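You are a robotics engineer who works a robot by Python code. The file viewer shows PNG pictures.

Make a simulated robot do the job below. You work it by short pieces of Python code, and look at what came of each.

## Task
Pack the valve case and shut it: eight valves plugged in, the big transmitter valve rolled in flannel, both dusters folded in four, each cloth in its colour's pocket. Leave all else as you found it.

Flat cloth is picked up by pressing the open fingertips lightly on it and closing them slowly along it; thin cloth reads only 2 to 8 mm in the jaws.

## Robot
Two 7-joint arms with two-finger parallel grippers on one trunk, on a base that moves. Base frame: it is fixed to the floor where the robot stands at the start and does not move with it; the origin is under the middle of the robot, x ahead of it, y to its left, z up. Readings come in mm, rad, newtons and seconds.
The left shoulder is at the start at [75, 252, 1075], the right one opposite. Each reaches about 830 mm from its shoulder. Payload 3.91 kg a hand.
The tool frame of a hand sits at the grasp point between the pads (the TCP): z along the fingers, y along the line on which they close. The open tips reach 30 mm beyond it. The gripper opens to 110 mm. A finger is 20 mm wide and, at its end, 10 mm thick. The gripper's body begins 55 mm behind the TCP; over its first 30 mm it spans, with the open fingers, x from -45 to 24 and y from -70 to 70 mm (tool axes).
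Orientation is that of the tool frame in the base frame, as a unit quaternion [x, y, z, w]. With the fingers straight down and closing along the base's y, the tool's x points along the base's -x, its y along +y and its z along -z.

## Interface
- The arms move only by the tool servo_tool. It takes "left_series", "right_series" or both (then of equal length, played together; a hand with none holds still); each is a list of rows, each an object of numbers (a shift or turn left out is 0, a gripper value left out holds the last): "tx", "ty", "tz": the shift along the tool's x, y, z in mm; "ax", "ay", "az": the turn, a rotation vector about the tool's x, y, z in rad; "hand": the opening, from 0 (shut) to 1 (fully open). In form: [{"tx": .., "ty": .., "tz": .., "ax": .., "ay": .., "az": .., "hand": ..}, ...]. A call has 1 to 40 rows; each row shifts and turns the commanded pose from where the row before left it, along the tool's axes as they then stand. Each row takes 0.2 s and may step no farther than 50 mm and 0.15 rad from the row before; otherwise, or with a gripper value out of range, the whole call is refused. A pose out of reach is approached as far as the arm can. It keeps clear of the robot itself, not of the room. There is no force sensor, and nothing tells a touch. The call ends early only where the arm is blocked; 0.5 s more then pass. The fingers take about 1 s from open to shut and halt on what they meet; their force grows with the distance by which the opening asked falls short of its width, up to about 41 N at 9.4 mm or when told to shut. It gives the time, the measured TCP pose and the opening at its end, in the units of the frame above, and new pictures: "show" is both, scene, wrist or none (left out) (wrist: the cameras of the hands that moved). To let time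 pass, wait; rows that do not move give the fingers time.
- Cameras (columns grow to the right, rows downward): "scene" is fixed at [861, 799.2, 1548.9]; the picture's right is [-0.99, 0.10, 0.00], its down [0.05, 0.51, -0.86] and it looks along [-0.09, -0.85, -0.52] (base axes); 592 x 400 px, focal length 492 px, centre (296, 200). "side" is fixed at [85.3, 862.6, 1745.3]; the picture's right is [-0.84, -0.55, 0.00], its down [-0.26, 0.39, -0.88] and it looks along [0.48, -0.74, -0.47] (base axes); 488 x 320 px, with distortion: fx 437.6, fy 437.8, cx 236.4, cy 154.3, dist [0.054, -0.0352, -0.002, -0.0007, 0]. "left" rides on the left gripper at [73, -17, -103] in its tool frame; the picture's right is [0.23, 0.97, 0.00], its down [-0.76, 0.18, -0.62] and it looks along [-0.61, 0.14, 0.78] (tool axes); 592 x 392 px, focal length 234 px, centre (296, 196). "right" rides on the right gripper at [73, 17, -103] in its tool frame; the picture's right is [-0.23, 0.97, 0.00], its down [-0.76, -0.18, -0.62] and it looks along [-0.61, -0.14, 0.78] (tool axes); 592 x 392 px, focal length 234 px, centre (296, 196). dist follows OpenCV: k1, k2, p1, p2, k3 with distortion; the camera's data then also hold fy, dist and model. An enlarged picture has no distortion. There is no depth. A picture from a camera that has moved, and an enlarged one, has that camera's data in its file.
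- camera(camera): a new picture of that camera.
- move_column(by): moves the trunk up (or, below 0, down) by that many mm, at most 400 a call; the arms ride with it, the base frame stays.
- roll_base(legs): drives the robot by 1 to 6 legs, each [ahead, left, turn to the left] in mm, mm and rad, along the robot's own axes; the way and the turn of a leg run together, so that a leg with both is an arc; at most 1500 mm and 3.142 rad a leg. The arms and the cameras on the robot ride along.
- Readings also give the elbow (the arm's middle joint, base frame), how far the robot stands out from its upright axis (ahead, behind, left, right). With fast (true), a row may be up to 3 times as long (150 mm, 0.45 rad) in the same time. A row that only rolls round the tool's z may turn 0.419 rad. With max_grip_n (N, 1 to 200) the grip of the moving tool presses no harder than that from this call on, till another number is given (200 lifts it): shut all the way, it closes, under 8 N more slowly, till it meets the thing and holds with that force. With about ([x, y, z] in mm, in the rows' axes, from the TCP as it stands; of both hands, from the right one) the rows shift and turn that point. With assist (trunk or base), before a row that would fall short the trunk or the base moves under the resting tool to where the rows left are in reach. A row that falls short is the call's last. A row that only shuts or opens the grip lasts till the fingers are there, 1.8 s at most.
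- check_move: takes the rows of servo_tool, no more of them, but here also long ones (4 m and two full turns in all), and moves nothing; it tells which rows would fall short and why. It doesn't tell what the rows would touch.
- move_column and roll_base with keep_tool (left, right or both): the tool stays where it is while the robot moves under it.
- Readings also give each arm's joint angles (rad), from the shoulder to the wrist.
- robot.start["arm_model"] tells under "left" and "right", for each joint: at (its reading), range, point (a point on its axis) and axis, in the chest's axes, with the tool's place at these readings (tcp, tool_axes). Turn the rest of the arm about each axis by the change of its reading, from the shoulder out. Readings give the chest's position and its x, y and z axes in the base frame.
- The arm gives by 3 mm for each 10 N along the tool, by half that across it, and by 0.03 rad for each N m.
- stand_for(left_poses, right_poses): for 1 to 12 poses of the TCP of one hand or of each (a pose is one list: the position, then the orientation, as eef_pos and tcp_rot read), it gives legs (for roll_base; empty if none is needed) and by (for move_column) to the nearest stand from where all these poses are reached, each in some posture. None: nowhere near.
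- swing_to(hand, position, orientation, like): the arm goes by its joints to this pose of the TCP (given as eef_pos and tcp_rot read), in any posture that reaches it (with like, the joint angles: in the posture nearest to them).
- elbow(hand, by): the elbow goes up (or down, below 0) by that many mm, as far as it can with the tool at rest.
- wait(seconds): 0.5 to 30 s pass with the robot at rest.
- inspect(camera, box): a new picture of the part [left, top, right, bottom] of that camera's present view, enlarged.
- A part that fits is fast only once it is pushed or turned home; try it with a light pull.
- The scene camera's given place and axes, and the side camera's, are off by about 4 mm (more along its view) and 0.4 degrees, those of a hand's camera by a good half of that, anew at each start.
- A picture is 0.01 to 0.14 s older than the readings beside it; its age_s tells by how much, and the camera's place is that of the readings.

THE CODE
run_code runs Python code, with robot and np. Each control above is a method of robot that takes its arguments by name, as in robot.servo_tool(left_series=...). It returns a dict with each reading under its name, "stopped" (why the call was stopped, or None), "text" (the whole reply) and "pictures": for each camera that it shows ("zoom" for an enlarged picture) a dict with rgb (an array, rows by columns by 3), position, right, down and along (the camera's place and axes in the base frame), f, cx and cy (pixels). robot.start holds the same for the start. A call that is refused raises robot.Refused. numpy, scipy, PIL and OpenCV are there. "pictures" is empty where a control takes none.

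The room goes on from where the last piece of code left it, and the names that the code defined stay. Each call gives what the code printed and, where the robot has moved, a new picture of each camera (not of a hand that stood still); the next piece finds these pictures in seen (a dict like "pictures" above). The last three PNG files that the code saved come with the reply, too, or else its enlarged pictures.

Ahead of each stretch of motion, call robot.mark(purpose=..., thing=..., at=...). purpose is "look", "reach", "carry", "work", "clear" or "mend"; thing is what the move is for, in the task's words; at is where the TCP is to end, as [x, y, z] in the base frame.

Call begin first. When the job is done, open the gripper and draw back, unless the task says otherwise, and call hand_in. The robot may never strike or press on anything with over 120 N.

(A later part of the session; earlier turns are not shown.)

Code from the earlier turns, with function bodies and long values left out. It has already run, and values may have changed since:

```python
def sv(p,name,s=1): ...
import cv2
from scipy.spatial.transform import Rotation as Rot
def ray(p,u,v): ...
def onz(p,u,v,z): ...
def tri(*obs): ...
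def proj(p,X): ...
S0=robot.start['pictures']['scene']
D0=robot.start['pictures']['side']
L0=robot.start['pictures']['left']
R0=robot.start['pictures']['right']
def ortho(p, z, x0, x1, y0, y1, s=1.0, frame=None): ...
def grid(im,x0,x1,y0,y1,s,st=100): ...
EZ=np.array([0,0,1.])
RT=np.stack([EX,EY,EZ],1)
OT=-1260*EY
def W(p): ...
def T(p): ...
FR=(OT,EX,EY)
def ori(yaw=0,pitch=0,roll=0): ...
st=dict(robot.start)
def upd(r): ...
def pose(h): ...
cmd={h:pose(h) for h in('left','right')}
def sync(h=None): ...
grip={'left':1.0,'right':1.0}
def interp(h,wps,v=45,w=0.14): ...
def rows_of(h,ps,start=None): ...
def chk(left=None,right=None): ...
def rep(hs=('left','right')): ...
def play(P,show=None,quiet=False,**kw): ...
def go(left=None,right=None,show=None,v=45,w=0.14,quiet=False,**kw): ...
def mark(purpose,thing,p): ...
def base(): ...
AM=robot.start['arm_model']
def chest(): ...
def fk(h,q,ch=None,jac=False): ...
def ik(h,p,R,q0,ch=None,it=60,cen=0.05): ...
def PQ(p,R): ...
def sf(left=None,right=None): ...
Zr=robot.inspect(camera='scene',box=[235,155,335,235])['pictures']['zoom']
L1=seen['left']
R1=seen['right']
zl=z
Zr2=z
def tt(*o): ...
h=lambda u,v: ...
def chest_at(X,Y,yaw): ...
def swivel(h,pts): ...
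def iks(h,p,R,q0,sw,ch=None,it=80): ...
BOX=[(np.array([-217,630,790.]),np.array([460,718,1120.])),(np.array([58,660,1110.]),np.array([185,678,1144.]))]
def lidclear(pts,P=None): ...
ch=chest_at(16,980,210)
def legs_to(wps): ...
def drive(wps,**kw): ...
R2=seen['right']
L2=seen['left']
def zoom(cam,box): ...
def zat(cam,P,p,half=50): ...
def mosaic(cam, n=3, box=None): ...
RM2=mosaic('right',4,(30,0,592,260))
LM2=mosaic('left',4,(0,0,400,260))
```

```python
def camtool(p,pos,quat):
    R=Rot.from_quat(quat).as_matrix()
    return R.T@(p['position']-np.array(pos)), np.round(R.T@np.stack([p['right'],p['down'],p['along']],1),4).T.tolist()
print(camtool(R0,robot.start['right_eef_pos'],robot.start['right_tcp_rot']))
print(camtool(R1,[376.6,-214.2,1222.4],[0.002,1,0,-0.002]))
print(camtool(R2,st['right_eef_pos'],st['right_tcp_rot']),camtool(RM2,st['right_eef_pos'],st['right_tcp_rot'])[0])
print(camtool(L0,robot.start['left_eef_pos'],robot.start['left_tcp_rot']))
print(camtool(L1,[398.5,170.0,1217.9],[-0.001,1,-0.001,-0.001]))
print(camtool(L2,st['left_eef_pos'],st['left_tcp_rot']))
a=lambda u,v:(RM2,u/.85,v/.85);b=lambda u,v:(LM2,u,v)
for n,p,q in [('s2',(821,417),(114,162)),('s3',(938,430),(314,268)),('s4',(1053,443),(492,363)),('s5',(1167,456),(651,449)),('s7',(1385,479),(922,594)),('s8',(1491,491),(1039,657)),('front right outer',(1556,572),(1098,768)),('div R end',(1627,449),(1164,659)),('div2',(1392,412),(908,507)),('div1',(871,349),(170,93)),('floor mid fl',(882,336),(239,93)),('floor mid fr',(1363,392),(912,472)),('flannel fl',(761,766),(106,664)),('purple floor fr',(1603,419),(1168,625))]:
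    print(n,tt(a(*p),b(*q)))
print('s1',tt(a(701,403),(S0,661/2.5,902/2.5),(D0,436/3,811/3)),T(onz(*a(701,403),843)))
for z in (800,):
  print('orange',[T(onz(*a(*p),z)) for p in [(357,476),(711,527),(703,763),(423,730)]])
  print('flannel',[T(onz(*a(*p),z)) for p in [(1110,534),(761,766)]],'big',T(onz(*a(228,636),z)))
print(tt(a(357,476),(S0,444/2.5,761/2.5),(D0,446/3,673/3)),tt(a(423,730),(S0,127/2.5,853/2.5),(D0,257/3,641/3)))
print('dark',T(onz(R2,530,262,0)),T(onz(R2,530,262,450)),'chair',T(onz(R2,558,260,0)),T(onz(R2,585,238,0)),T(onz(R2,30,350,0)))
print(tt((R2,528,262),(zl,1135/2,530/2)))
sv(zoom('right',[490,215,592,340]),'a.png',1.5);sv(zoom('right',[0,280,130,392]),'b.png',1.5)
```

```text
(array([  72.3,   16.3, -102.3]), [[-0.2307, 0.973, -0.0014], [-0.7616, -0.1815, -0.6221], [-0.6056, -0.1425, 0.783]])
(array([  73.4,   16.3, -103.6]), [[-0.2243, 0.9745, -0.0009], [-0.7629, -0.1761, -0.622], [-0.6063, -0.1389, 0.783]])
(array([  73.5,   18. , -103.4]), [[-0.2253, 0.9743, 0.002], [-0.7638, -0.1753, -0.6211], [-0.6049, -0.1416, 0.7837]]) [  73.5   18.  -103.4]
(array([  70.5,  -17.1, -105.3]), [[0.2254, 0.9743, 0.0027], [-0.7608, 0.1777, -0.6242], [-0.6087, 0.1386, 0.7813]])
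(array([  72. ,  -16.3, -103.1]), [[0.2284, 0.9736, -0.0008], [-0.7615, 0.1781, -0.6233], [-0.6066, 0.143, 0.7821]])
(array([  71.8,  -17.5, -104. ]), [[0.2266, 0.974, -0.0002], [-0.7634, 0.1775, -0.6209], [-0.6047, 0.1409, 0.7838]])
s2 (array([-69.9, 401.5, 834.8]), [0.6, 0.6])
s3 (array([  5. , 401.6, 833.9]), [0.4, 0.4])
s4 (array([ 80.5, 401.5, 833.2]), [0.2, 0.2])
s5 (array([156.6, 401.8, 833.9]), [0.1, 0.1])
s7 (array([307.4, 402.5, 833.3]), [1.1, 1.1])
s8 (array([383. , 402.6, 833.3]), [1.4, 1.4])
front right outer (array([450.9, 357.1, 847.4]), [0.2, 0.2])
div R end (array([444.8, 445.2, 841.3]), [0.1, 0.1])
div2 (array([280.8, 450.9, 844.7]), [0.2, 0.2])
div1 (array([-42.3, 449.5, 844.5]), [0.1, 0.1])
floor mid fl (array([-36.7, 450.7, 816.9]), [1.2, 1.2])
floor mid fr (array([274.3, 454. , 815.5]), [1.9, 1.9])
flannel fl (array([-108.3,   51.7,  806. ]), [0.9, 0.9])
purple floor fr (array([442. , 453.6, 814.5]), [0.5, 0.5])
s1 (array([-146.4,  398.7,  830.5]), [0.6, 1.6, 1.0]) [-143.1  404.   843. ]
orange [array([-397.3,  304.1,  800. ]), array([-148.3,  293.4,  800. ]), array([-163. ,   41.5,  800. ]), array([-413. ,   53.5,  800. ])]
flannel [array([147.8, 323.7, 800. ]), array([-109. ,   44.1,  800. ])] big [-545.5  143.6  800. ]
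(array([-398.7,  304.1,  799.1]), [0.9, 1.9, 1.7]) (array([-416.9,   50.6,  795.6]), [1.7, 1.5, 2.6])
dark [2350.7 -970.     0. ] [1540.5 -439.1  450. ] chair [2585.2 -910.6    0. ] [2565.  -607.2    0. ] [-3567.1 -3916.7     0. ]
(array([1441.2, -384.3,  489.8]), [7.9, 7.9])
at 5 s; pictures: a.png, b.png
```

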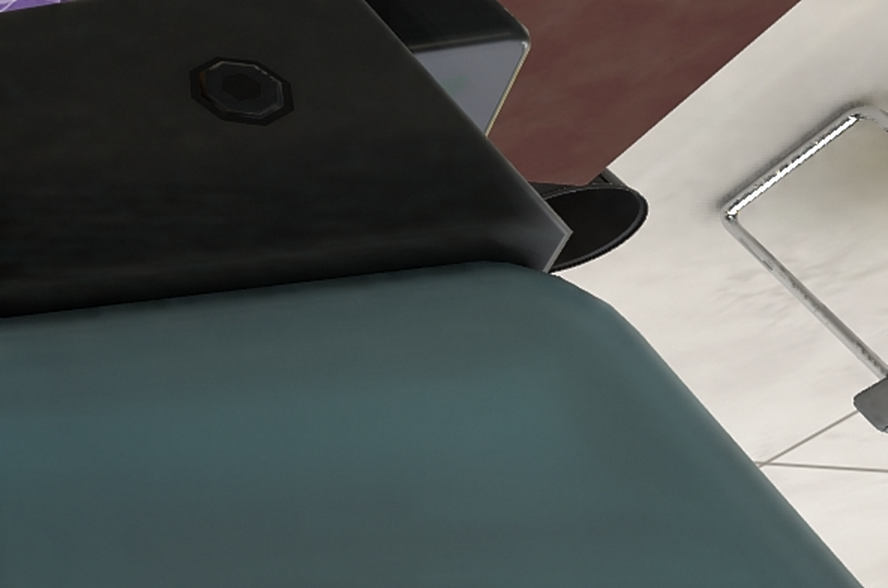

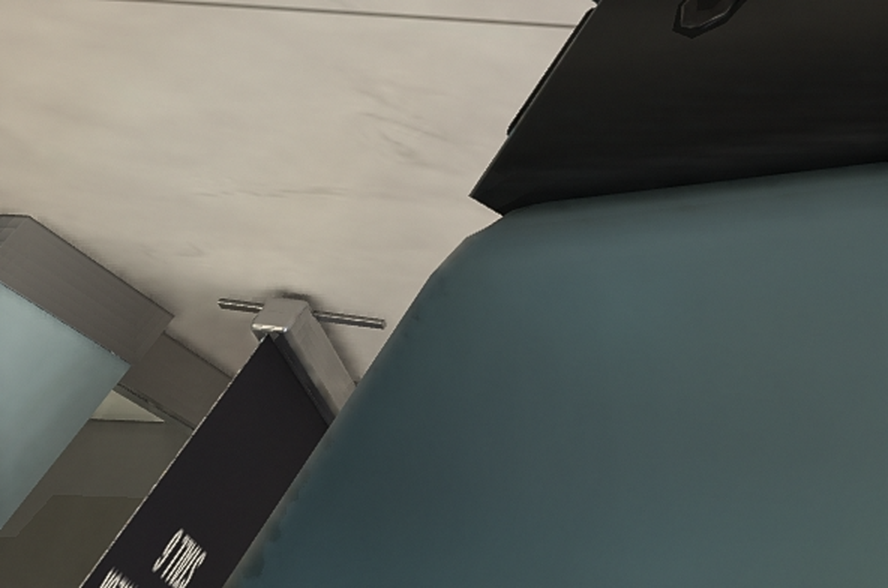

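```python
from scipy.interpolate import CubicSpline, PchipInterpolator
from scipy.spatial.transform import Slerp
def spline(h,wps,v=45,w=0.13,ease=True):
    p,R=cmd[h];g=grip[h]*110
    Ps=[p];Rs=[R];Gs=[g]
    for wp in wps:
        Ps.append(np.array(wp.get('p',Ps[-1]),float));Rs.append(wp.get('R',Rs[-1]));Gs.append(wp.get('g',Gs[-1]))
    d=[max(np.linalg.norm(Ps[i+1]-Ps[i])/wps[i].get('v',v),Rot.from_matrix(Rs[i].T@Rs[i+1]).magnitude()/w,wps[i].get('n',0.3)) for i in range(len(wps))]
    s=np.r_[0,np.cumsum(d)];f=PchipInterpolator(s,np.array(Ps));sl=Slerp(s,Rot.from_matrix(np.array(Rs)))
    fine=np.linspace(0,s[-1],600);Pf=f(fine)
    vv=np.array([wps[min(len(wps)-1,np.searchsorted(s,x,side='right')-1)].get('v',v) for x in (fine[1:]+fine[:-1])/2])
    Rf=sl(fine);cost=np.maximum(np.linalg.norm(np.diff(Pf,axis=0),axis=1)/vv,(Rf[:-1].inv()*Rf[1:]).magnitude()/w)
    cost=np.maximum(cost,0.5*np.diff(fine))
    c=np.r_[0,np.cumsum(cost)];n=int(np.ceil(c[-1]+(1 if ease else 0)))
    wt=np.ones(n)
    if ease and n>2: wt[0]=wt[-1]=0.5
    u=np.interp(np.cumsum(wt)/wt.sum()*c[-1],c,fine);u=np.clip(u,0,s[-1])
    return [(f(x),sl(x).as_matrix(),float(np.interp(x,s,Gs))/110) for x in u]
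def flow(left=None,right=None,v=45,w=0.13,show=None,quiet=False,**kw):
    P={h:spline(h,x,v,w) for h,x in(('left',left),('right',right)) if x}
    return play(P,show,quiet,**kw)
def fchk(left=None,right=None,v=45,w=0.13):
    P={h:spline(h,x,v,w) for h,x in(('left',left),('right',right)) if x}
    n=max(len(x) for x in P.values());k=int(np.ceil(n/40))
    for h in P:
        P[h]=P[h]+[P[h][-1]]*(n-len(P[h]));P[h]=P[h][::-1][::k][::-1]
    t=robot.check_move(**{h+'_series':rows_of(h,P[h]) for h in P})['text'];print(n,'rows:',t);return t.startswith('every row')
def arm(h='right'):
    pts=fk(h,st[h+'_joint angles'])[2];print('swivel',round(swivel(h,pts)),'lid clear',round(lidclear(pts)),'chest',chest()[0],st['trunk travel left (down, up)'])
wp=[dict(p=[-300,460,1170],R=ori(160),g=80),dict(p=[-500,570,1060],R=ori(120),g=55),dict(p=[-577,710,950],R=ori(90),g=42)]
if fchk(right=wp):
    mark('reach','gold-based valve',[-577,710,950]);flow(right=wp);arm()
```

```text
18 rows: every row is in reach
t 9.6
right [-576.7  710.4  951.8] err [0.3 0.4 1.8] rot err [ 0.2  0.1 -0.1] open 42.1 q [1.88, 2.51, -1.85, 1.9, -1.7, 1.36, -1.8] elb [-480.5  997.9 1208.4]
swivel 6 lid clear 165 chest [  43.7  941.2 1239.4] [-488.0, 26.0]
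at 10 s; pictures: scene, right, side
```

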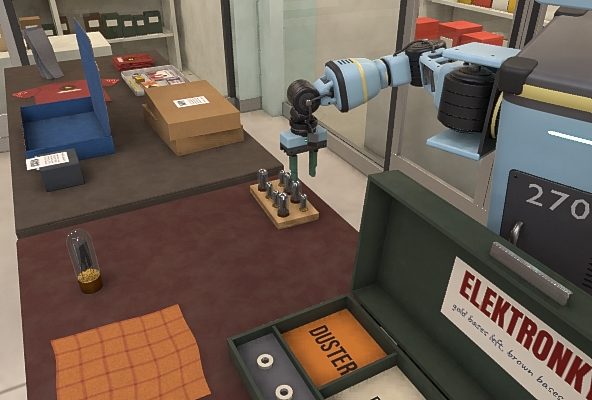

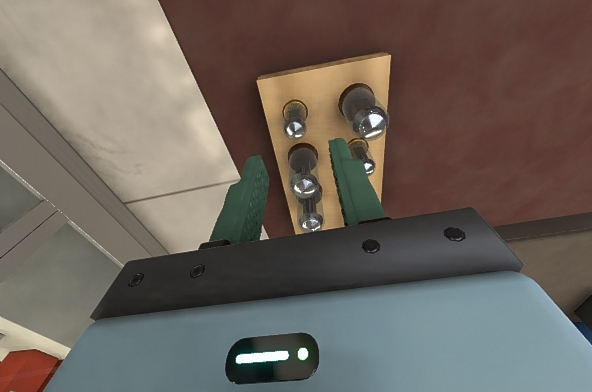

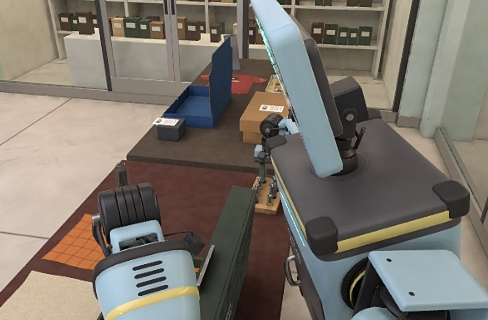

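```python
R3=seen['right'];st3=dict(st)
RM3=mosaic('right',6,(230,40,410,240));sv(RM3,'a.png')
print(camtool(R3,st['right_eef_pos'],st['right_tcp_rot']))
sv(np.hstack([RM2['rgb'][620:900,570:830],RM2['rgb'][460:740,1370:1630]]),'b.png',3)
```

```text
(array([  73.2,   17.6, -102.3]), [[-0.2286, 0.9735, -0.0023], [-0.7632, -0.1806, -0.6205], [-0.6044, -0.1401, 0.7843]])
at 10 s; pictures: a.png, b.png
```

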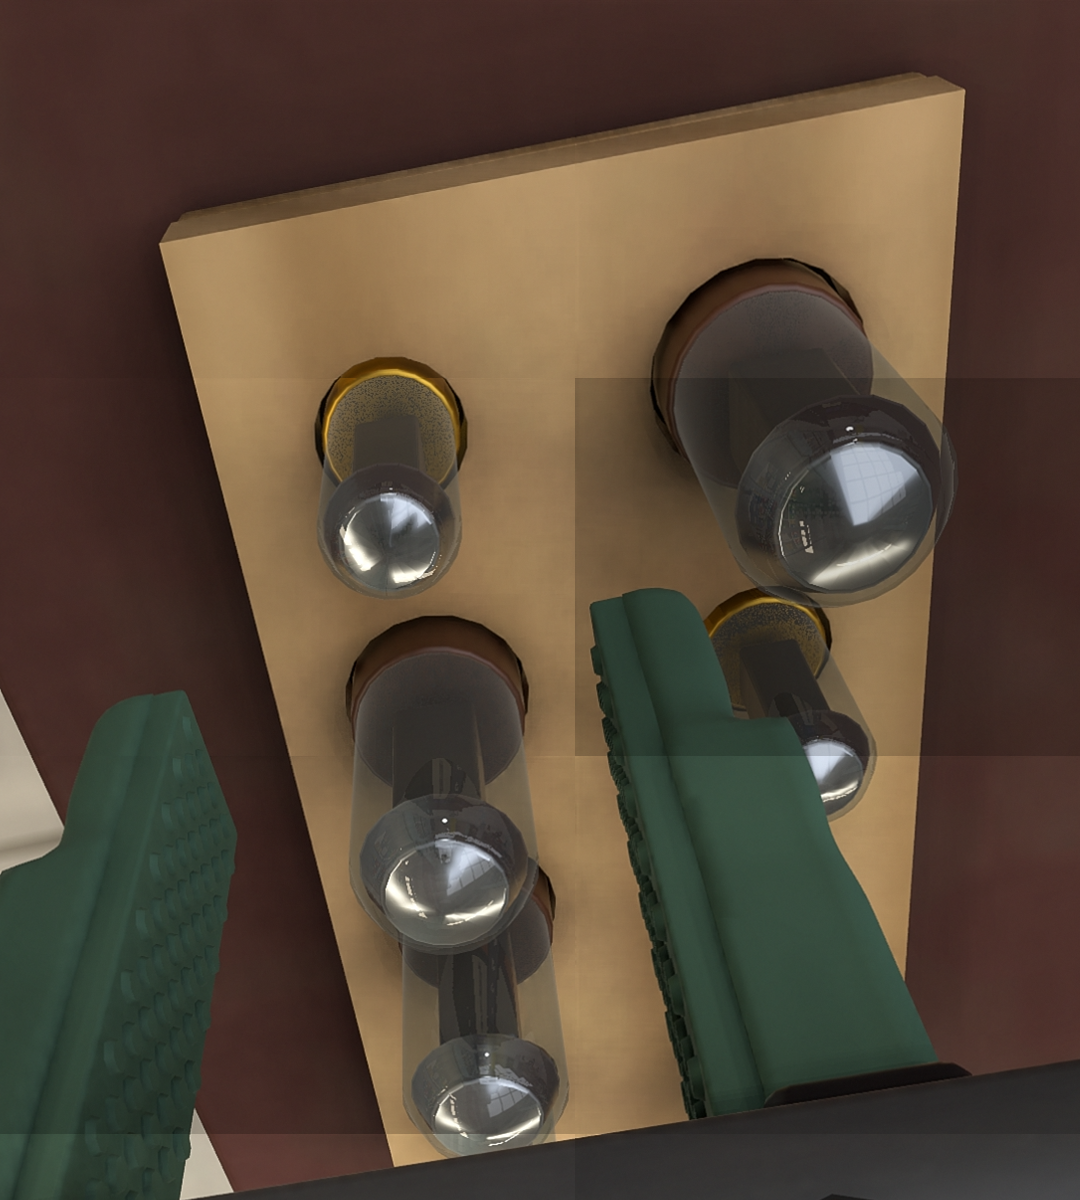

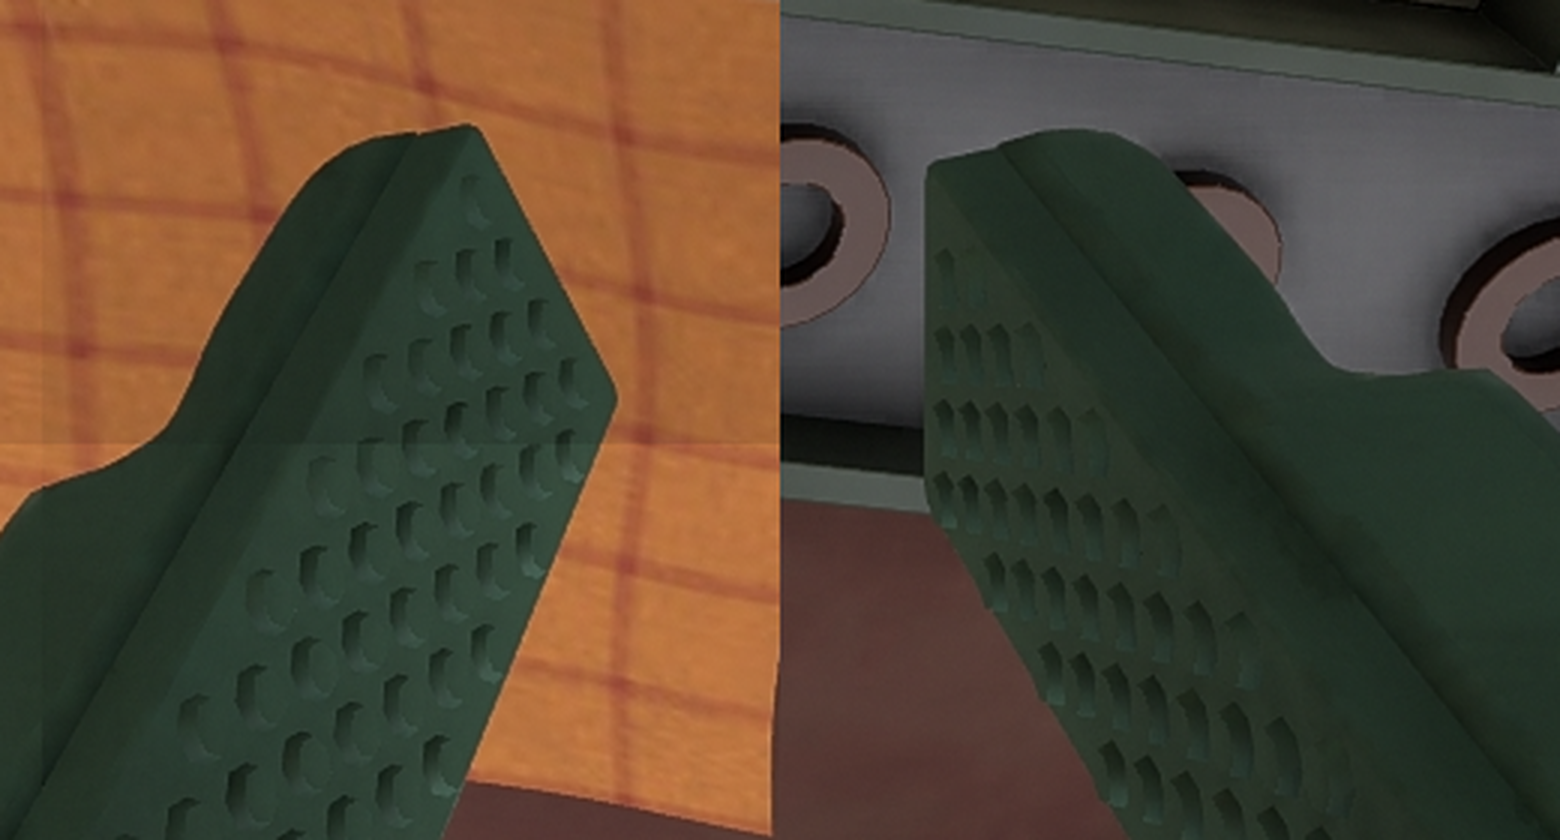

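```python
from scipy.optimize import least_squares
def nomcam(s):
    al=np.array([-0.6053,-0.1408*s,0.7835]);al/=np.linalg.norm(al)
    ri=np.array([-0.1408*s,0.6053,0]);ri/=np.linalg.norm(ri)
    return np.array([73.,17*s,-103]),np.stack([ri,np.cross(al,ri),al],1)
NOM={'right':nomcam(1),'left':nomcam(-1)}
def fitcam(h,obs):
    c0,C0=NOM[h]
    def res(x):
        c=c0+x[:3];C=Rot.from_rotvec(x[3:6]).as_matrix()@C0;r=[]
        for p,u,v,sx,sy,op in obs:
            X=np.array([sx*(10+x[6]),sy*(op/2+x[7]),30+x[8]]);k=C.T@(X-c)
            r+=[(k[0]/k[2]-(u-p['cx'])/p['f'])/0.0012,(k[1]/k[2]-(v-p['cy'])/p['f'])/0.0012]
        return np.r_[r,x[:3]/1.6,x[3:6]/0.003,x[6]/0.7,x[7]/0.5,x[8]/0.4]
    s=least_squares(res,np.zeros(9));print(np.round(s.x,4).tolist(),s.fun)
    return c0+s.x[:3],Rot.from_rotvec(s.x[3:6]).as_matrix()@C0
obsR=[(RM2,728.7,660.7,1,-1,109.9),(RM2,776.7,752.3,-1,-1,109.9),(RM2,1418.7,514.7,1,1,109.9),(RM2,1418,627.7,-1,1,109.9),(RM3,185,688,1,-1,42.1),(RM3,238,833,-1,-1,42.1),(RM3,589,603,1,1,42.1)]
CAL={'right':fitcam('right',obsR),'left':NOM['left']}
def toolpose(h,p,s=None,usecmd=False):
    # best guess of the tool's pose (table frame): mean of the reading and of what the picture implies
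    s=s or st;c0,C0=NOM[h]
    Rp=RT.T@np.stack([p['right'],p['down'],p['along']],1)@C0.T
    Ra=RT.T@Rot.from_quat(s[h+'_tcp_rot']).as_matrix()
    Rs=[Rp,Ra]+([cmd[h][1]] if usecmd else [])
    R=Rot.from_matrix(np.array(Rs)).mean().as_matrix()
    Ps=[T(p['position'])-R@c0,T(s[h+'_eef_pos'])]+([cmd[h][0]] if usecmd else [])
    return np.mean(Ps,0),R
def fix(h,p,s=None,tp=None):
    P,R=tp or toolpose(h,p,s);c,C=CAL[h];q=dict(p);M=RT@R@C
    q.update(position=W(P+R@c),right=M[:,0],down=M[:,1],along=M[:,2],tool=(P,R));return q
F3=fix('right',RM3);print(F3['tool'][0],np.degrees(Rot.from_matrix(F3['tool'][1]@ori(90).T).as_rotvec()))
print('corner nb',tt((F3,160,243),h_(771,232)) if 0 else tt((F3,160,243),(Zr2,771/2,232/2)),tt((F3,160,243),(Zr,466,290)))
print('corner nf',tt((F3,965,91),(Zr2,994/2,512/2)),tt((F3,965,91),(Zr,261,341)))
def show(p,z,x0,x1,y0,y1,s,stp,name=None):
    im=grid(ortho(p,z,x0,x1,y0,y1,s,FR),x0,x1,y0,y1,s,stp)
    if name: sv(im,name)
    return im
show(F3,826,-700,-520,600,760,0.18,20,'a.png');
```

```text
[2.2061, -0.2621, -0.9946, 0.0008, 0.0007, -0.0009, -0.3354, 0.5741, 0.0622] [-0.4 -0.4 -0.3 -0.3 -0.  -0.2  0.3 -0.6  0.4  0.2  0.5  0.9 -0.6  0.3  1.4 -0.2 -0.6  0.3  0.2 -0.3 -0.5  1.1  0.2]
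[-576.6  710.1  951.4] [ 0.1  0.1 -0.1]
corner nb (array([-540.6,  738.4,  829.5]), [0.5, 0.5]) (array([-541.5,  738.3,  828.4]), [0.6, 0.6])
corner nf (array([-546.1,  624.6,  834.8]), [1.0, 1.0]) (array([-550.3,  620.5,  825.2]), [2.0, 2.0])
at 10 s; pictures: a.png
```

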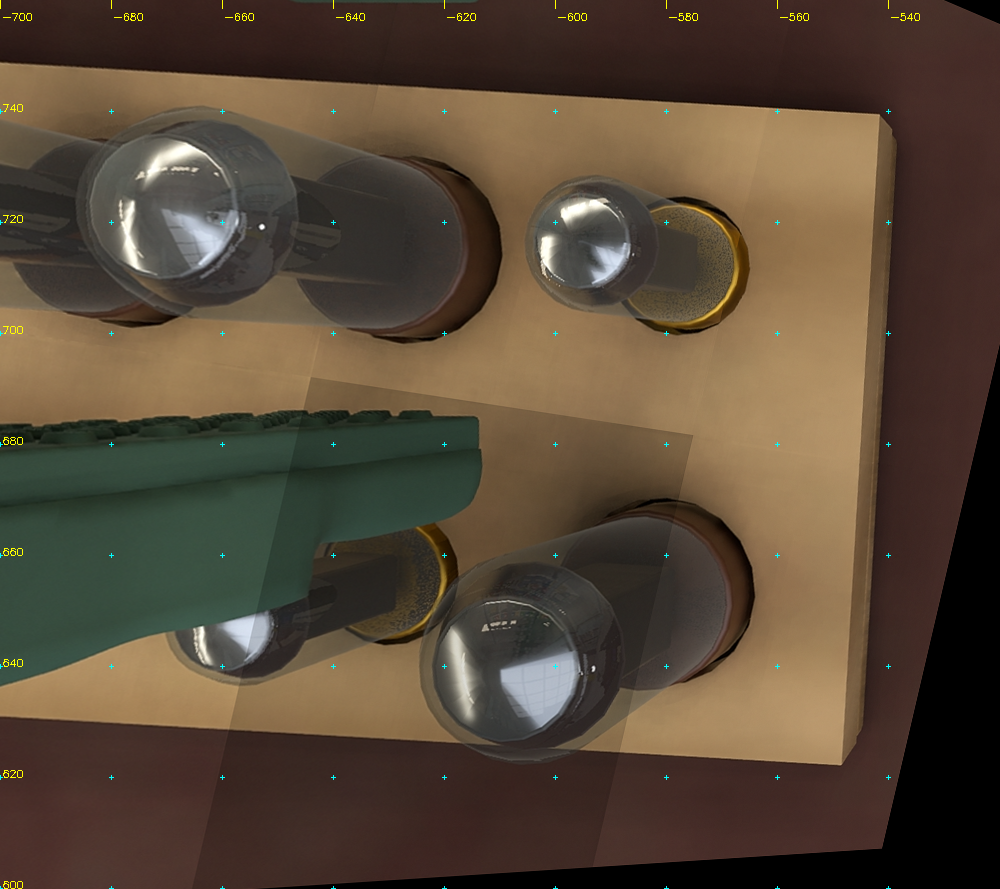

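```python
mark('reach','gold-based valve',[-578,712,868])
r=upd(robot.elbow(hand='right',by=80));arm();rep(['right'])
flow(right=[dict(p=[-578,712,868],R=ori(90))],v=35);arm()
F4=fix('right',mosaic('right',6,(200,40,440,240)));print(F4['tool'][0])
sv(F4,'a.png',0.8);show(F4,826,-660,-530,660,760,0.13,10,'b.png');
```

```text
swivel 24 lid clear 165 chest [  43.6  941.4 1239.4] [-488.0, 26.0]
right [-576.4  709.2  952.1] err [ 0.6 -0.8  2.1] rot err [0.1 0.1 0. ] open 42.1 q [1.58, 2.44, -1.86, 1.9, -1.54, 1.1, -1.78] elb [-488.1  970.  1277.9]
t 12.0
right [-578.1  711.4  869. ] err [-0.1 -0.6  1. ] rot err [0.2 0.1 0. ] open 42.1 q [1.68, 2.33, -2.12, 1.79, -1.63, 0.93, -1.76] elb [-504.3  946.4 1244. ]
swivel 30 lid clear 165 chest [  43.6  941.4 1239.6] [-488.0, 26.0]
[-578.6  711.6  868.6]
at 12 s; pictures: scene, right, side, a.png, b.png
```

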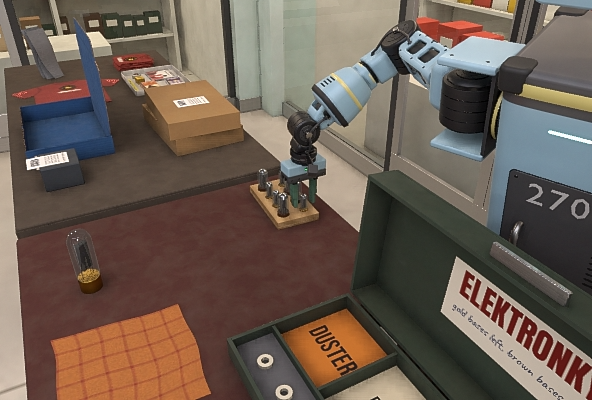

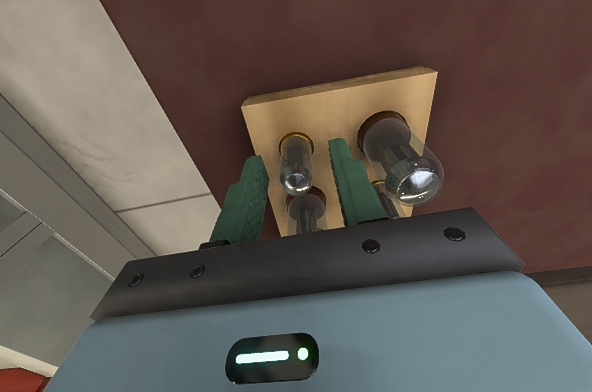

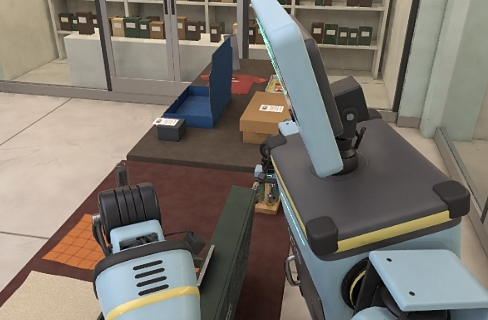

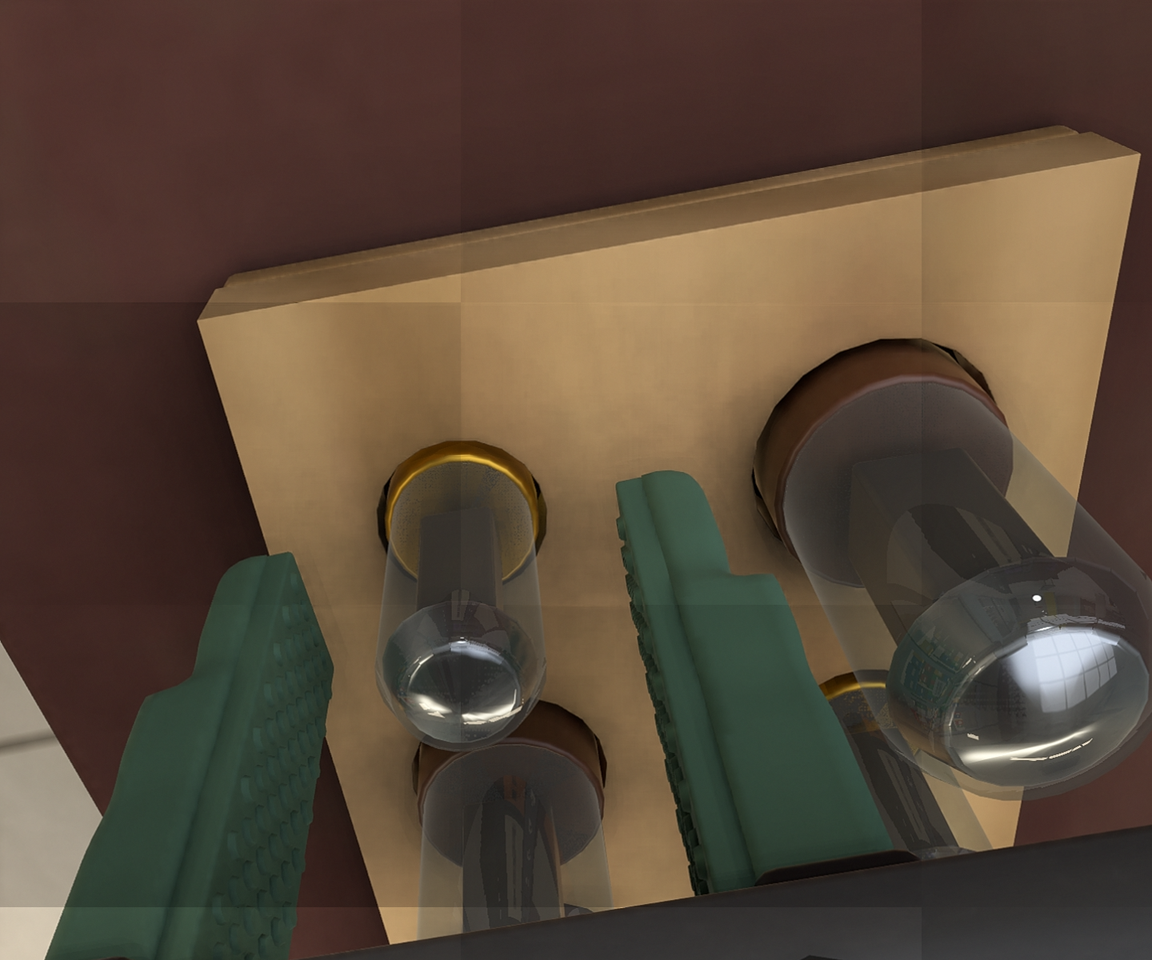

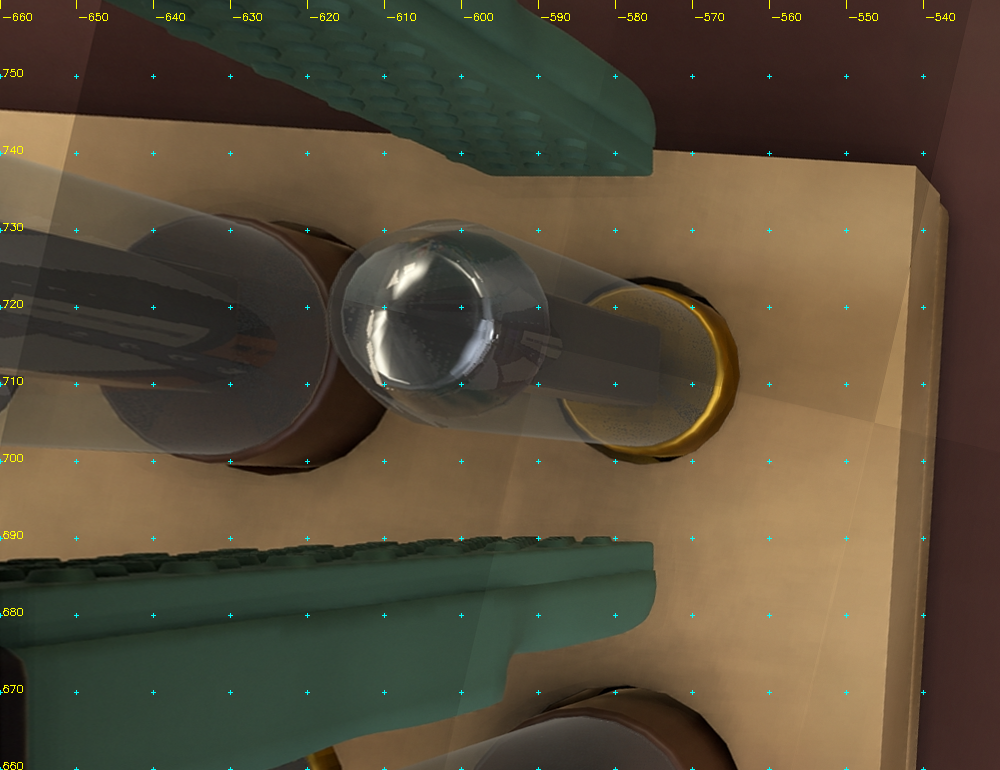

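```python
for z in (822,826,829):
    print(z,[np.round(np.linalg.norm(onz(F,*p,z)-onz(F,*q,z)),1) for F,p,q in((F3,(160,243),(965,91)),(F4,(197/.8,321/.8),(1141/.8,155/.8)))],T(onz(F3,160,243,z)),T(onz(F4,197/.8,321/.8,z)))
def shut(h,n=None,g=0,**kw):
    if n: kw['max_grip_n']=n
    r=upd(robot.servo_tool(**{h+'_series':[{'hand':g/110}]},**kw));grip[h]=g/110
    print('t',st['t'],h,'opening',st[h+'_opening'],r['stopped']);return r
mark('reach','gold-based valve',cmd['right'][0])
shut('right',22)
F5=fix('right',mosaic('right',6,(250,100,346,160)))
mark('carry','gold-based valve',[-330,470,990])
wp=[dict(p=[-578,712,905],v=25),dict(p=[-560,690,965],R=ori(95)),dict(p=[-450,540,990],R=ori(130)),dict(p=[-330,450,985],R=ori(160))]
if fchk(right=wp): flow(right=wp);arm()
F6=fix('right',mosaic('right',6,(250,100,346,220)));sv(F6,'a.png',1.3);sv(F5,'b.png',1.3)
```

```text
822 [np.float64(119.2), np.float64(118.0)] [-542.4  740.1  822. ] [-542.1  739.7  822. ]
826 [np.float64(117.2), np.float64(114.9)] [-541.7  739.3  826. ] [-541.   738.5  826. ]
829 [np.float64(115.6), np.float64(112.5)] [-541.2  738.7  829. ] [-540.3  737.6  829. ]
t 13.4 right opening 20.0 None
13 rows: every row is in reach
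t 16.5
right [-330.3  449.9  984.9] err [-0.3 -0.1 -0.1] rot err [ 0.1 -0.1 -0.2] open 19.8 q [1.51, 1.6, -1.47, 1.91, -1.63, 1.39, -2.13] elb [-492.4  705.7 1235.2]
swivel 7 lid clear 151 chest [  43.5  942.4 1240.7] [-488.0, 26.0]
at 16 s; pictures: scene, right, side, a.png, b.png
```

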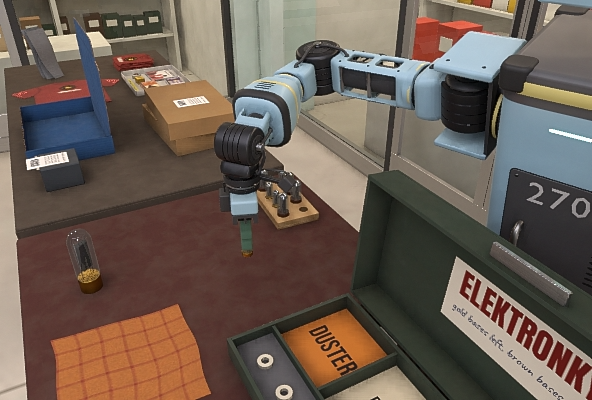

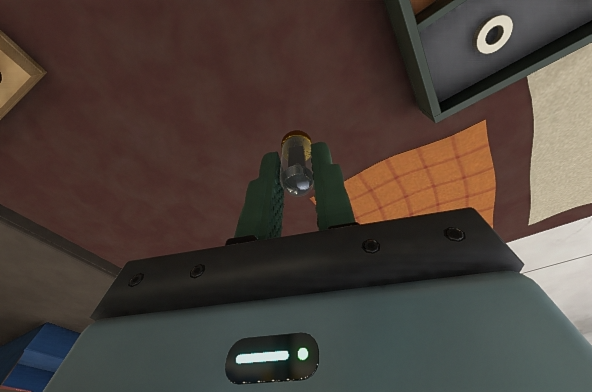

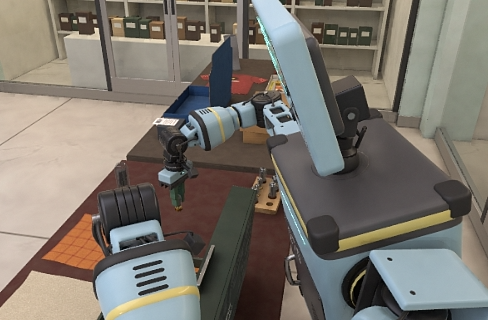

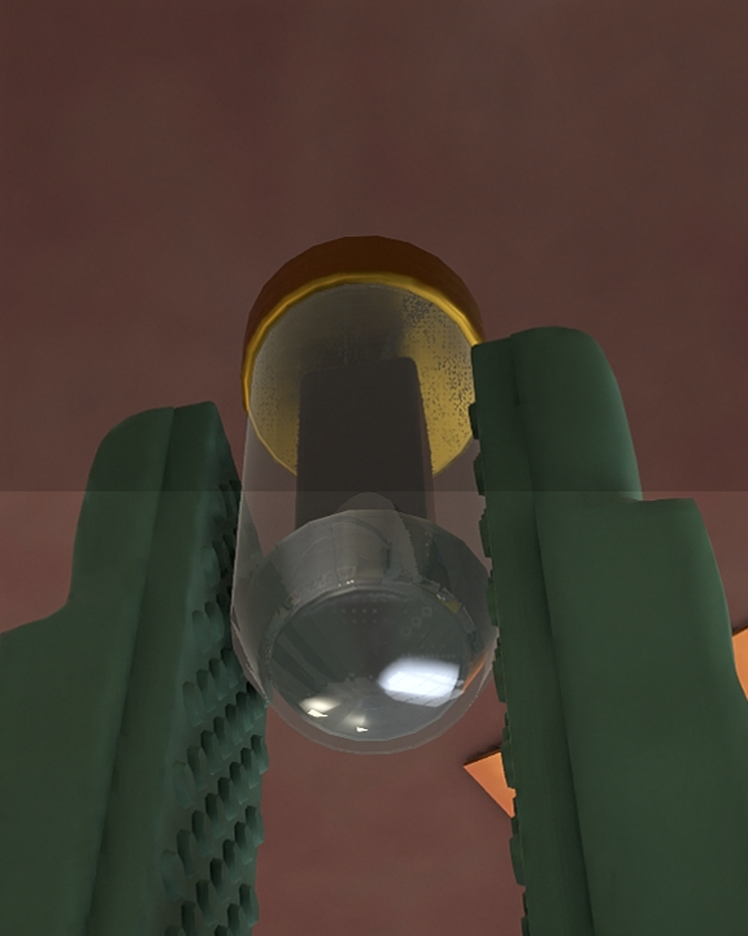

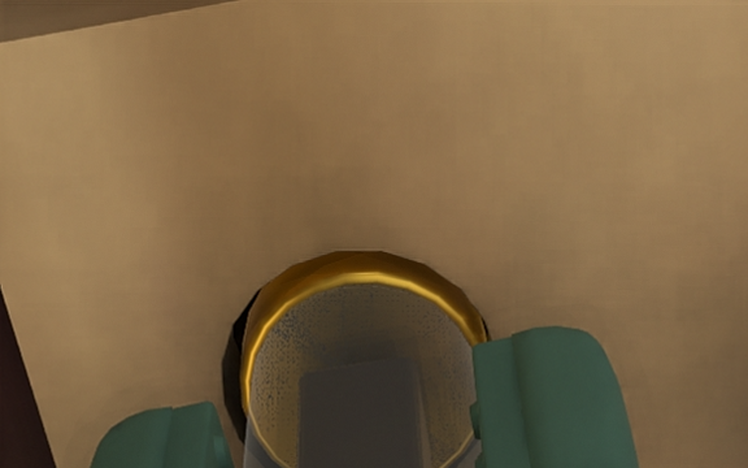

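```python
S6=seen['scene'];D6=seen['side']
z=zat('scene',cmd['right'][0]+[0,0,-35],S6,45);sv(z,'a.png',2);Zs6=z
def simik(h,q,P,k=0,qn=None,ch=None,Wt=None):
    rg=np.array(AM[h]['range']);q=np.array(q,float);out=[]
    for p,R,_ in P:
        for it in range(3):
            Pp,Rr,J,pts=fk(h,q,ch,True)
            e=np.r_[(p-Pp)/300,Rot.from_matrix(R@Rr.T).as_rotvec()];J=J.copy();J[:3]/=300
            Ji=np.linalg.pinv(J);dq=Ji@e
            if k and it==0: dq+=(np.eye(7)-Ji@J)@(k*(qn-q))
            q=np.clip(q+dq,rg[:,0],rg[:,1])
        out.append(q.copy())
    return out
c0=cmd['right'];cmd['right']=(np.array([-578,712,868.]),ori(90));Pa=spline('right',wp)
cmd['right']=(np.array([-577,710,950.]),ori(90));Pb=spline('right',[dict(p=[-578,712,868])],v=35);cmd['right']=c0
mid=np.array(AM['right']['range']).mean(1)
for k in (0,0.02,0.05,0.2):
    qa=simik('right',[1.68,2.33,-2.12,1.79,-1.63,0.93,-1.76],Pa,k,mid)[-1];qb=simik('right',[1.58,2.44,-1.86,1.9,-1.54,1.1,-1.78],Pb,k,mid)[-1]
    print(k,np.round(qa,2).tolist(),round(swivel('right',fk('right',qa)[2])),np.round(qb,2).tolist(),round(swivel('right',fk('right',qb)[2])))
```

```text
0 [1.53, 1.6, -1.5, 1.92, -1.63, 1.39, -2.12] 7 [1.69, 2.33, -2.13, 1.79, -1.64, 0.93, -1.76] 29
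0.02 [1.2, 1.61, -1.17, 1.92, -1.62, 1.37, -2.12] 8 [1.59, 2.28, -2.13, 1.79, -1.58, 0.84, -1.76] 36
0.05 [0.82, 1.62, -0.81, 1.92, -1.61, 1.35, -2.12] 9 [1.43, 2.23, -2.11, 1.79, -1.48, 0.72, -1.76] 44
0.2 [0.08, 1.8, -0.23, 1.92, -1.47, 1.14, -2.13] 24 [0.93, 2.09, -1.96, 1.79, -1.09, 0.4, -1.94] 68
at 16 s; pictures: a.png
```

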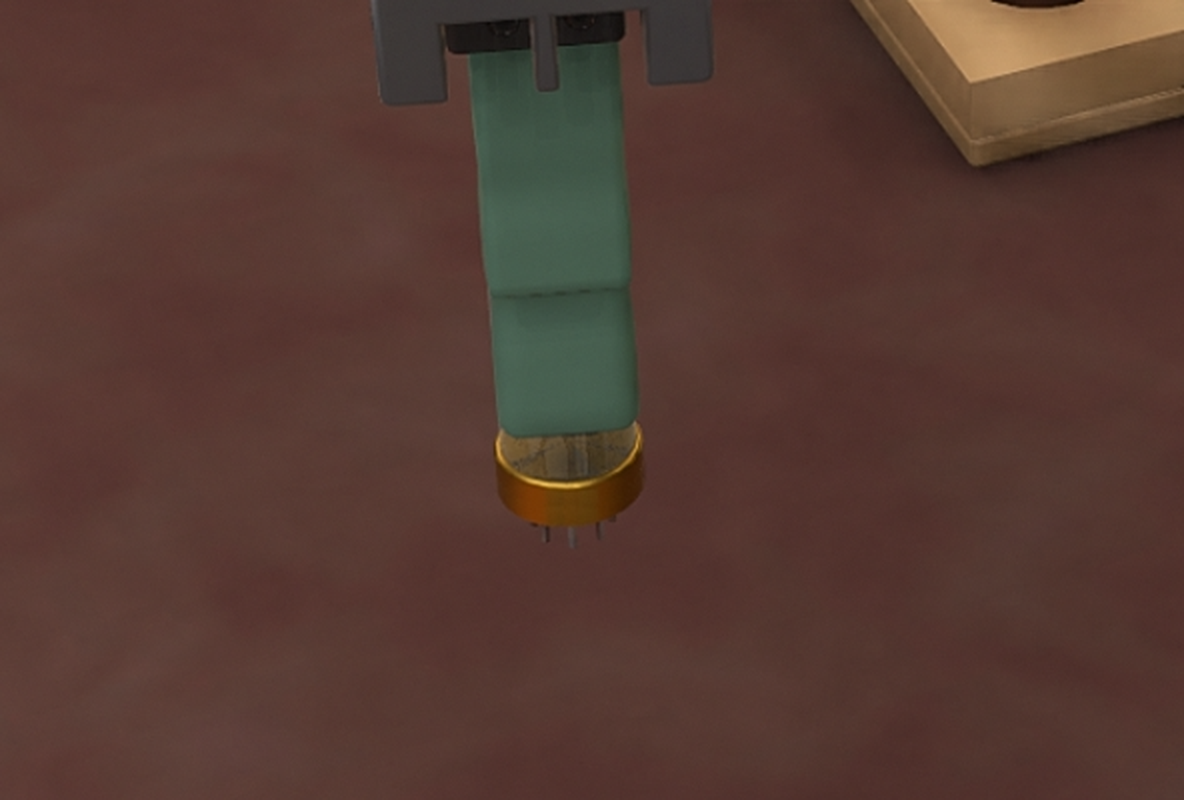

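```python
def simpath(h,wps,q=None,start=None,ch=None,**kw):
    c0=cmd[h]
    if start: cmd[h]=start
    P=spline(h,wps,**kw);cmd[h]=c0
    Q=simik(h,st[h+'_joint angles'] if q is None else q,P,ch=ch);rg=np.array(AM[h]['range'])
    cl=[lidclear(fk(h,x,ch)[2],fk(h,x,ch)[0]) for x in Q];mg=[np.minimum(x-rg[:,0],rg[:,1]-x).min() for x in Q]
    print('end q',np.round(Q[-1],2).tolist(),'swivel',round(swivel(h,fk(h,Q[-1],ch)[2])),'min clear',round(min(cl)),'min margin',round(min(mg),2),'err',round(np.linalg.norm(fk(h,Q[-1],ch)[0]-P[-1][0]),1))
    return Q[-1]
for X in (-146,-70,5,81,157):
    simpath('right',[dict(p=[X-25,408,950],R=ori(180)),dict(p=[X,402,885])])
def circ(p,z,c,r,dr=1.5,sign=0,ang=(0,360),n=90,frame=None,chan=None,draw=None):
    # fits a circle that lies in the plane z; edges are sought along radii
    c=np.array(c,float);g=p['rgb'].astype(np.float32);g=g.mean(2) if chan is None else g@np.array(chan,np.float32)
    A=np.radians(np.linspace(ang[0],ang[1],n,endpoint=False));U=np.stack([np.cos(A),np.sin(A)],1)
    for it in range(3):
        rr=np.arange(r-dr,r+dr,0.04);xy=c+rr[None,:,None]*U[:,None,:]
        P=np.concatenate([xy,np.full(xy.shape[:2]+(1,),z)],2).reshape(-1,3)
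        if frame is not None: P=frame[0]+P@frame[1].T
        uv=proj(p,OT+P@RT.T).reshape(n,len(rr),2).astype(np.float32)
        I=cv2.GaussianBlur(cv2.remap(g,uv[...,0]-.5,uv[...,1]-.5,cv2.INTER_LINEAR),(13,1),2.5)
        G=np.gradient(I,axis=1);G=np.abs(G) if sign==0 else G*sign
        k=G.argmax(1);pts=xy[np.arange(n),k]
        s=least_squares(lambda x:np.linalg.norm(pts-x[:2],axis=1)-x[2],np.r_[c,r],loss='cauchy',f_scale=0.12)
        c,r=s.x[:2],s.x[2];dr=max(0.7,dr*0.6)
    return np.round(np.r_[c,2*r,np.mean(np.abs(s.fun)<0.25)],2).tolist()
def ortho_tool(p,z,half=25,s=0.06,c=(0,0)):
    P0,R=p['tool'];a=np.arange(-half,half,s);A,B=np.meshgrid(a+c[1],-a+c[0])   # columns: tool y, rows: -tool x
    P=P0+np.stack([B,A,np.full_like(A,z)],-1).reshape(-1,3)@R.T
    uv=proj(p,OT+P@RT.T).reshape(A.shape+(2,)).astype(np.float32)
    im=cv2.remap(p['rgb'],uv[...,0]-.5,uv[...,1]-.5,cv2.INTER_CUBIC)
    for x in range(-20,21,5):
        for y in range(-20,21,5): cv2.drawMarker(im,(int((y-c[1]+half)/s),int((half-x+c[0])/s)),(0,255,255),cv2.MARKER_CROSS,7 if (x or y) else 25,1)
    return im
F6b=fix('right',mosaic('right',6,(440,0,560,80)))
FM2=fix('right',RM2,tp=(np.array([-31.8,521.3,1224.5]),toolpose('right',R2,{'right_eef_pos':W([-31.8,521.2,1224.7]),'right_tcp_rot':Rot.from_matrix(np.stack([R2['right'],R2['down'],R2['along']],1)@NOM['right'][1].T).as_quat()})[1]))
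for z in (828,831,834):
    c=T(onz(F6b,(495-440)*6,35*6,z))[:2]
    print(z,circ(F6b,z,c,15,3,-1),circ(F6b,z,c,7,2.5,1),'far',circ(FM2,z,T(onz(FM2,701/.85,403/.85,z))[:2],15,2.5,-1))
sv(np.hstack([ortho_tool(F6,46.5),ortho_tool(F6,53.5)]),'a.png');show(F6b,831,-180,-110,370,435,0.1,10,'b.png');
```

```text
end q [1.41, 1.05, -1.54, 1.71, -1.81, 1.3, -2.11] swivel 4 min clear 101 min margin 0.57 err 0.0
end q [1.43, 0.87, -1.54, 1.65, -1.83, 1.35, -1.99] swivel 0 min clear 85 min margin 0.54 err 0.0
end q [1.45, 0.67, -1.54, 1.54, -1.84, 1.38, -1.91] swivel -3 min clear 58 min margin 0.51 err 0.0
end q [1.47, 0.46, -1.54, 1.36, -1.84, 1.4, -1.87] swivel -5 min clear 49 min margin 0.48 err 0.0
end q [1.49, 0.22, -1.54, 1.1, -1.82, 1.4, -1.9] swivel -7 min clear 47 min margin 0.47 err 0.0
828 [-146.72, 399.12, 29.2, 1.0] [-146.71, 399.11, 15.04, 1.0] far [-148.57, 398.2, 29.17, 0.97]
831 [-148.36, 400.44, 28.86, 1.0] [-148.35, 400.43, 14.86, 1.0] far [-147.94, 399.39, 28.98, 0.97]
834 [-150.0, 401.76, 28.53, 1.0] [-150.0, 401.76, 14.69, 1.0] far [-147.3, 400.58, 28.82, 0.96]
at 16 s; pictures: a.png, b.png
```

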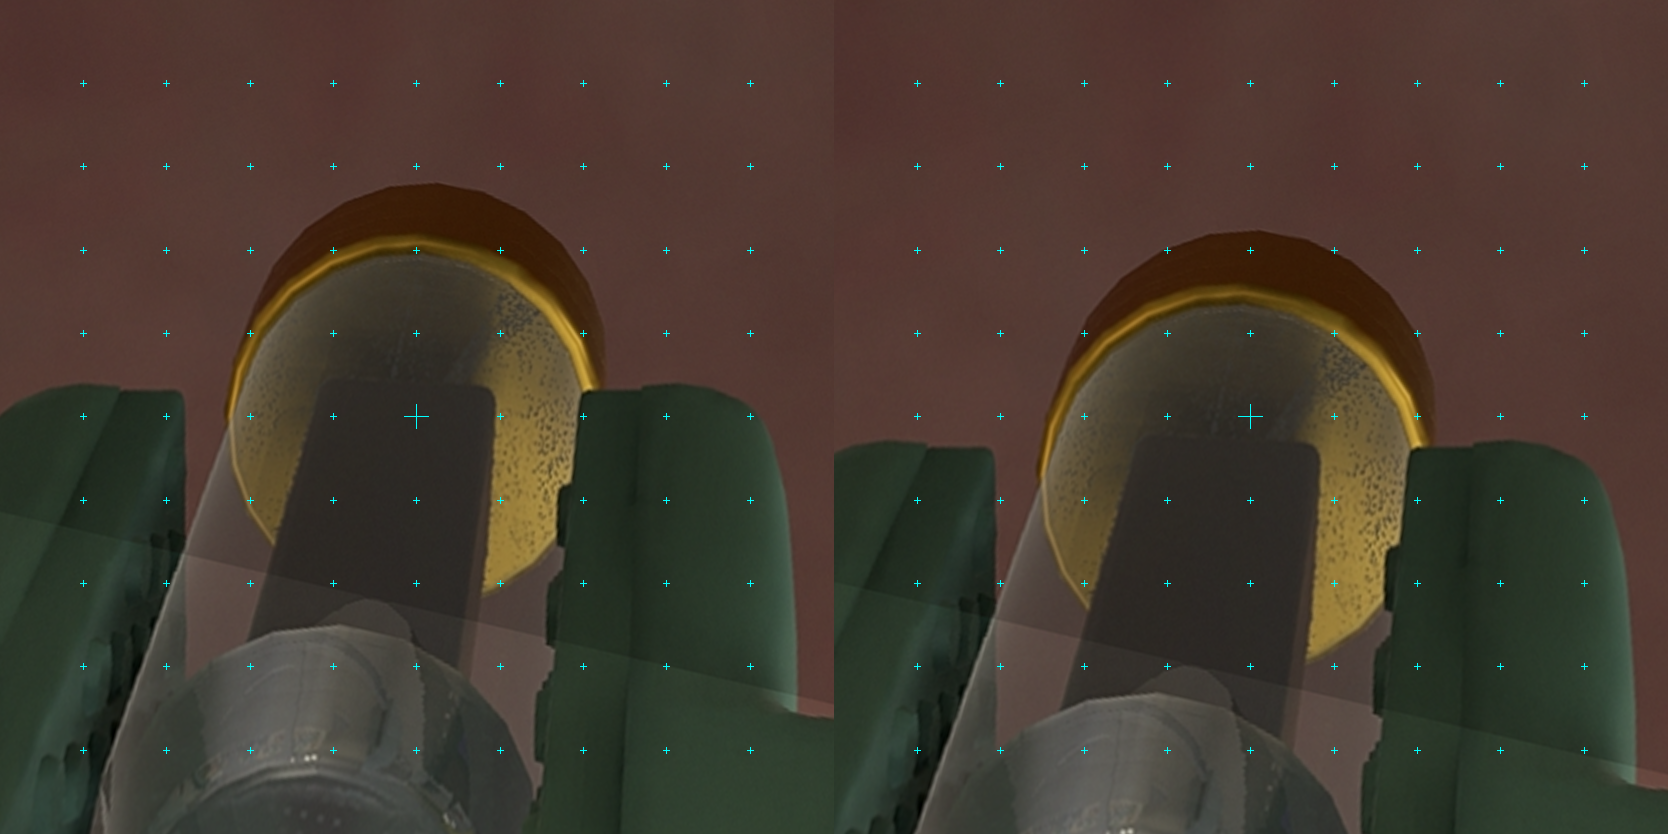

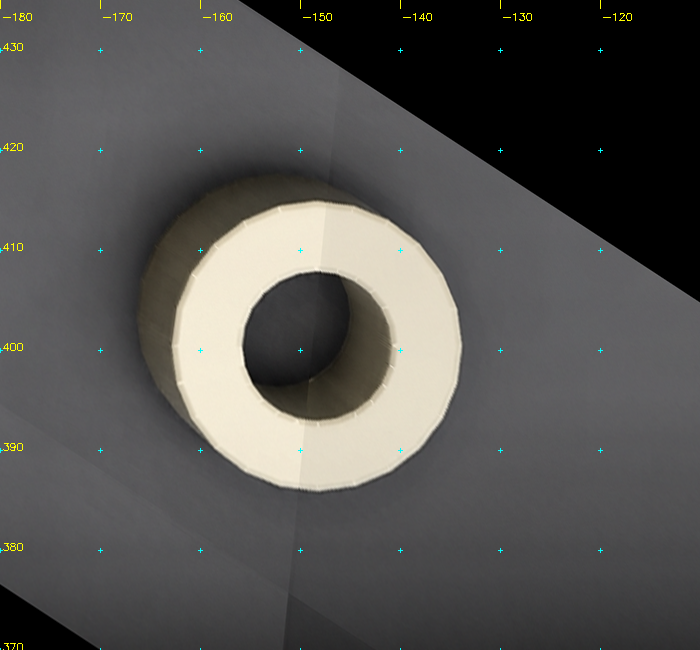

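```python
mark('carry','gold-based valve',[-148,400,897])
wp=[dict(p=[-200,410,950],R=ori(175)),dict(p=[-148,400,915],R=ori(180)),dict(p=[-148,400,897],v=20)]
simpath('right',wp);flow(right=wp);arm()
F7=fix('right',mosaic('right',6,(250,90,346,200)));print(F7['tool'][0])
def intool(F,X): return F['tool'][1].T@(np.array(X,float)-F['tool'][0])
for z in (828,830,832):
    c=circ(F7,z,[-148,400],14.5,3,-1,ang=(20,160));print(z,c,intool(F7,[c[0],c[1],z]))
sv(np.hstack([ortho_tool(F7,46.5),ortho_tool(F7,F7['tool'][0][2]-830)]),'a.png')
sv(zat('scene',[-148,400,850],seen['scene'],45),'b.png',1.5)
```

```text
end q [1.43, 1.07, -1.53, 1.72, -1.79, 1.32, -2.11] swivel 4 min clear 104 min margin 0.6 err 0.0
t 18.3
right [-148.8  400.5  896.6] err [-0.8  0.5 -0.4] rot err [ 0.1 -0.   0.1] open 19.8 q [1.46, 1.06, -1.56, 1.72, -1.78, 1.31, -2.11] elb [-386.6  576.6 1172.3]
swivel 4 lid clear 104 chest [  42.2  940.8 1239.8] [-488.0, 26.0]
[-148.8  400.3  897.2]
828 [-148.6, 398.76, 29.45, 0.88] [-1.6  0.3 69.2]
830 [-148.41, 399.64, 29.11, 0.89] [-0.7  0.5 67.2]
832 [-148.22, 400.52, 28.78, 0.88] [ 0.1  0.7 65.2]
at 18 s; pictures: scene, right, side, a.png, b.png
```

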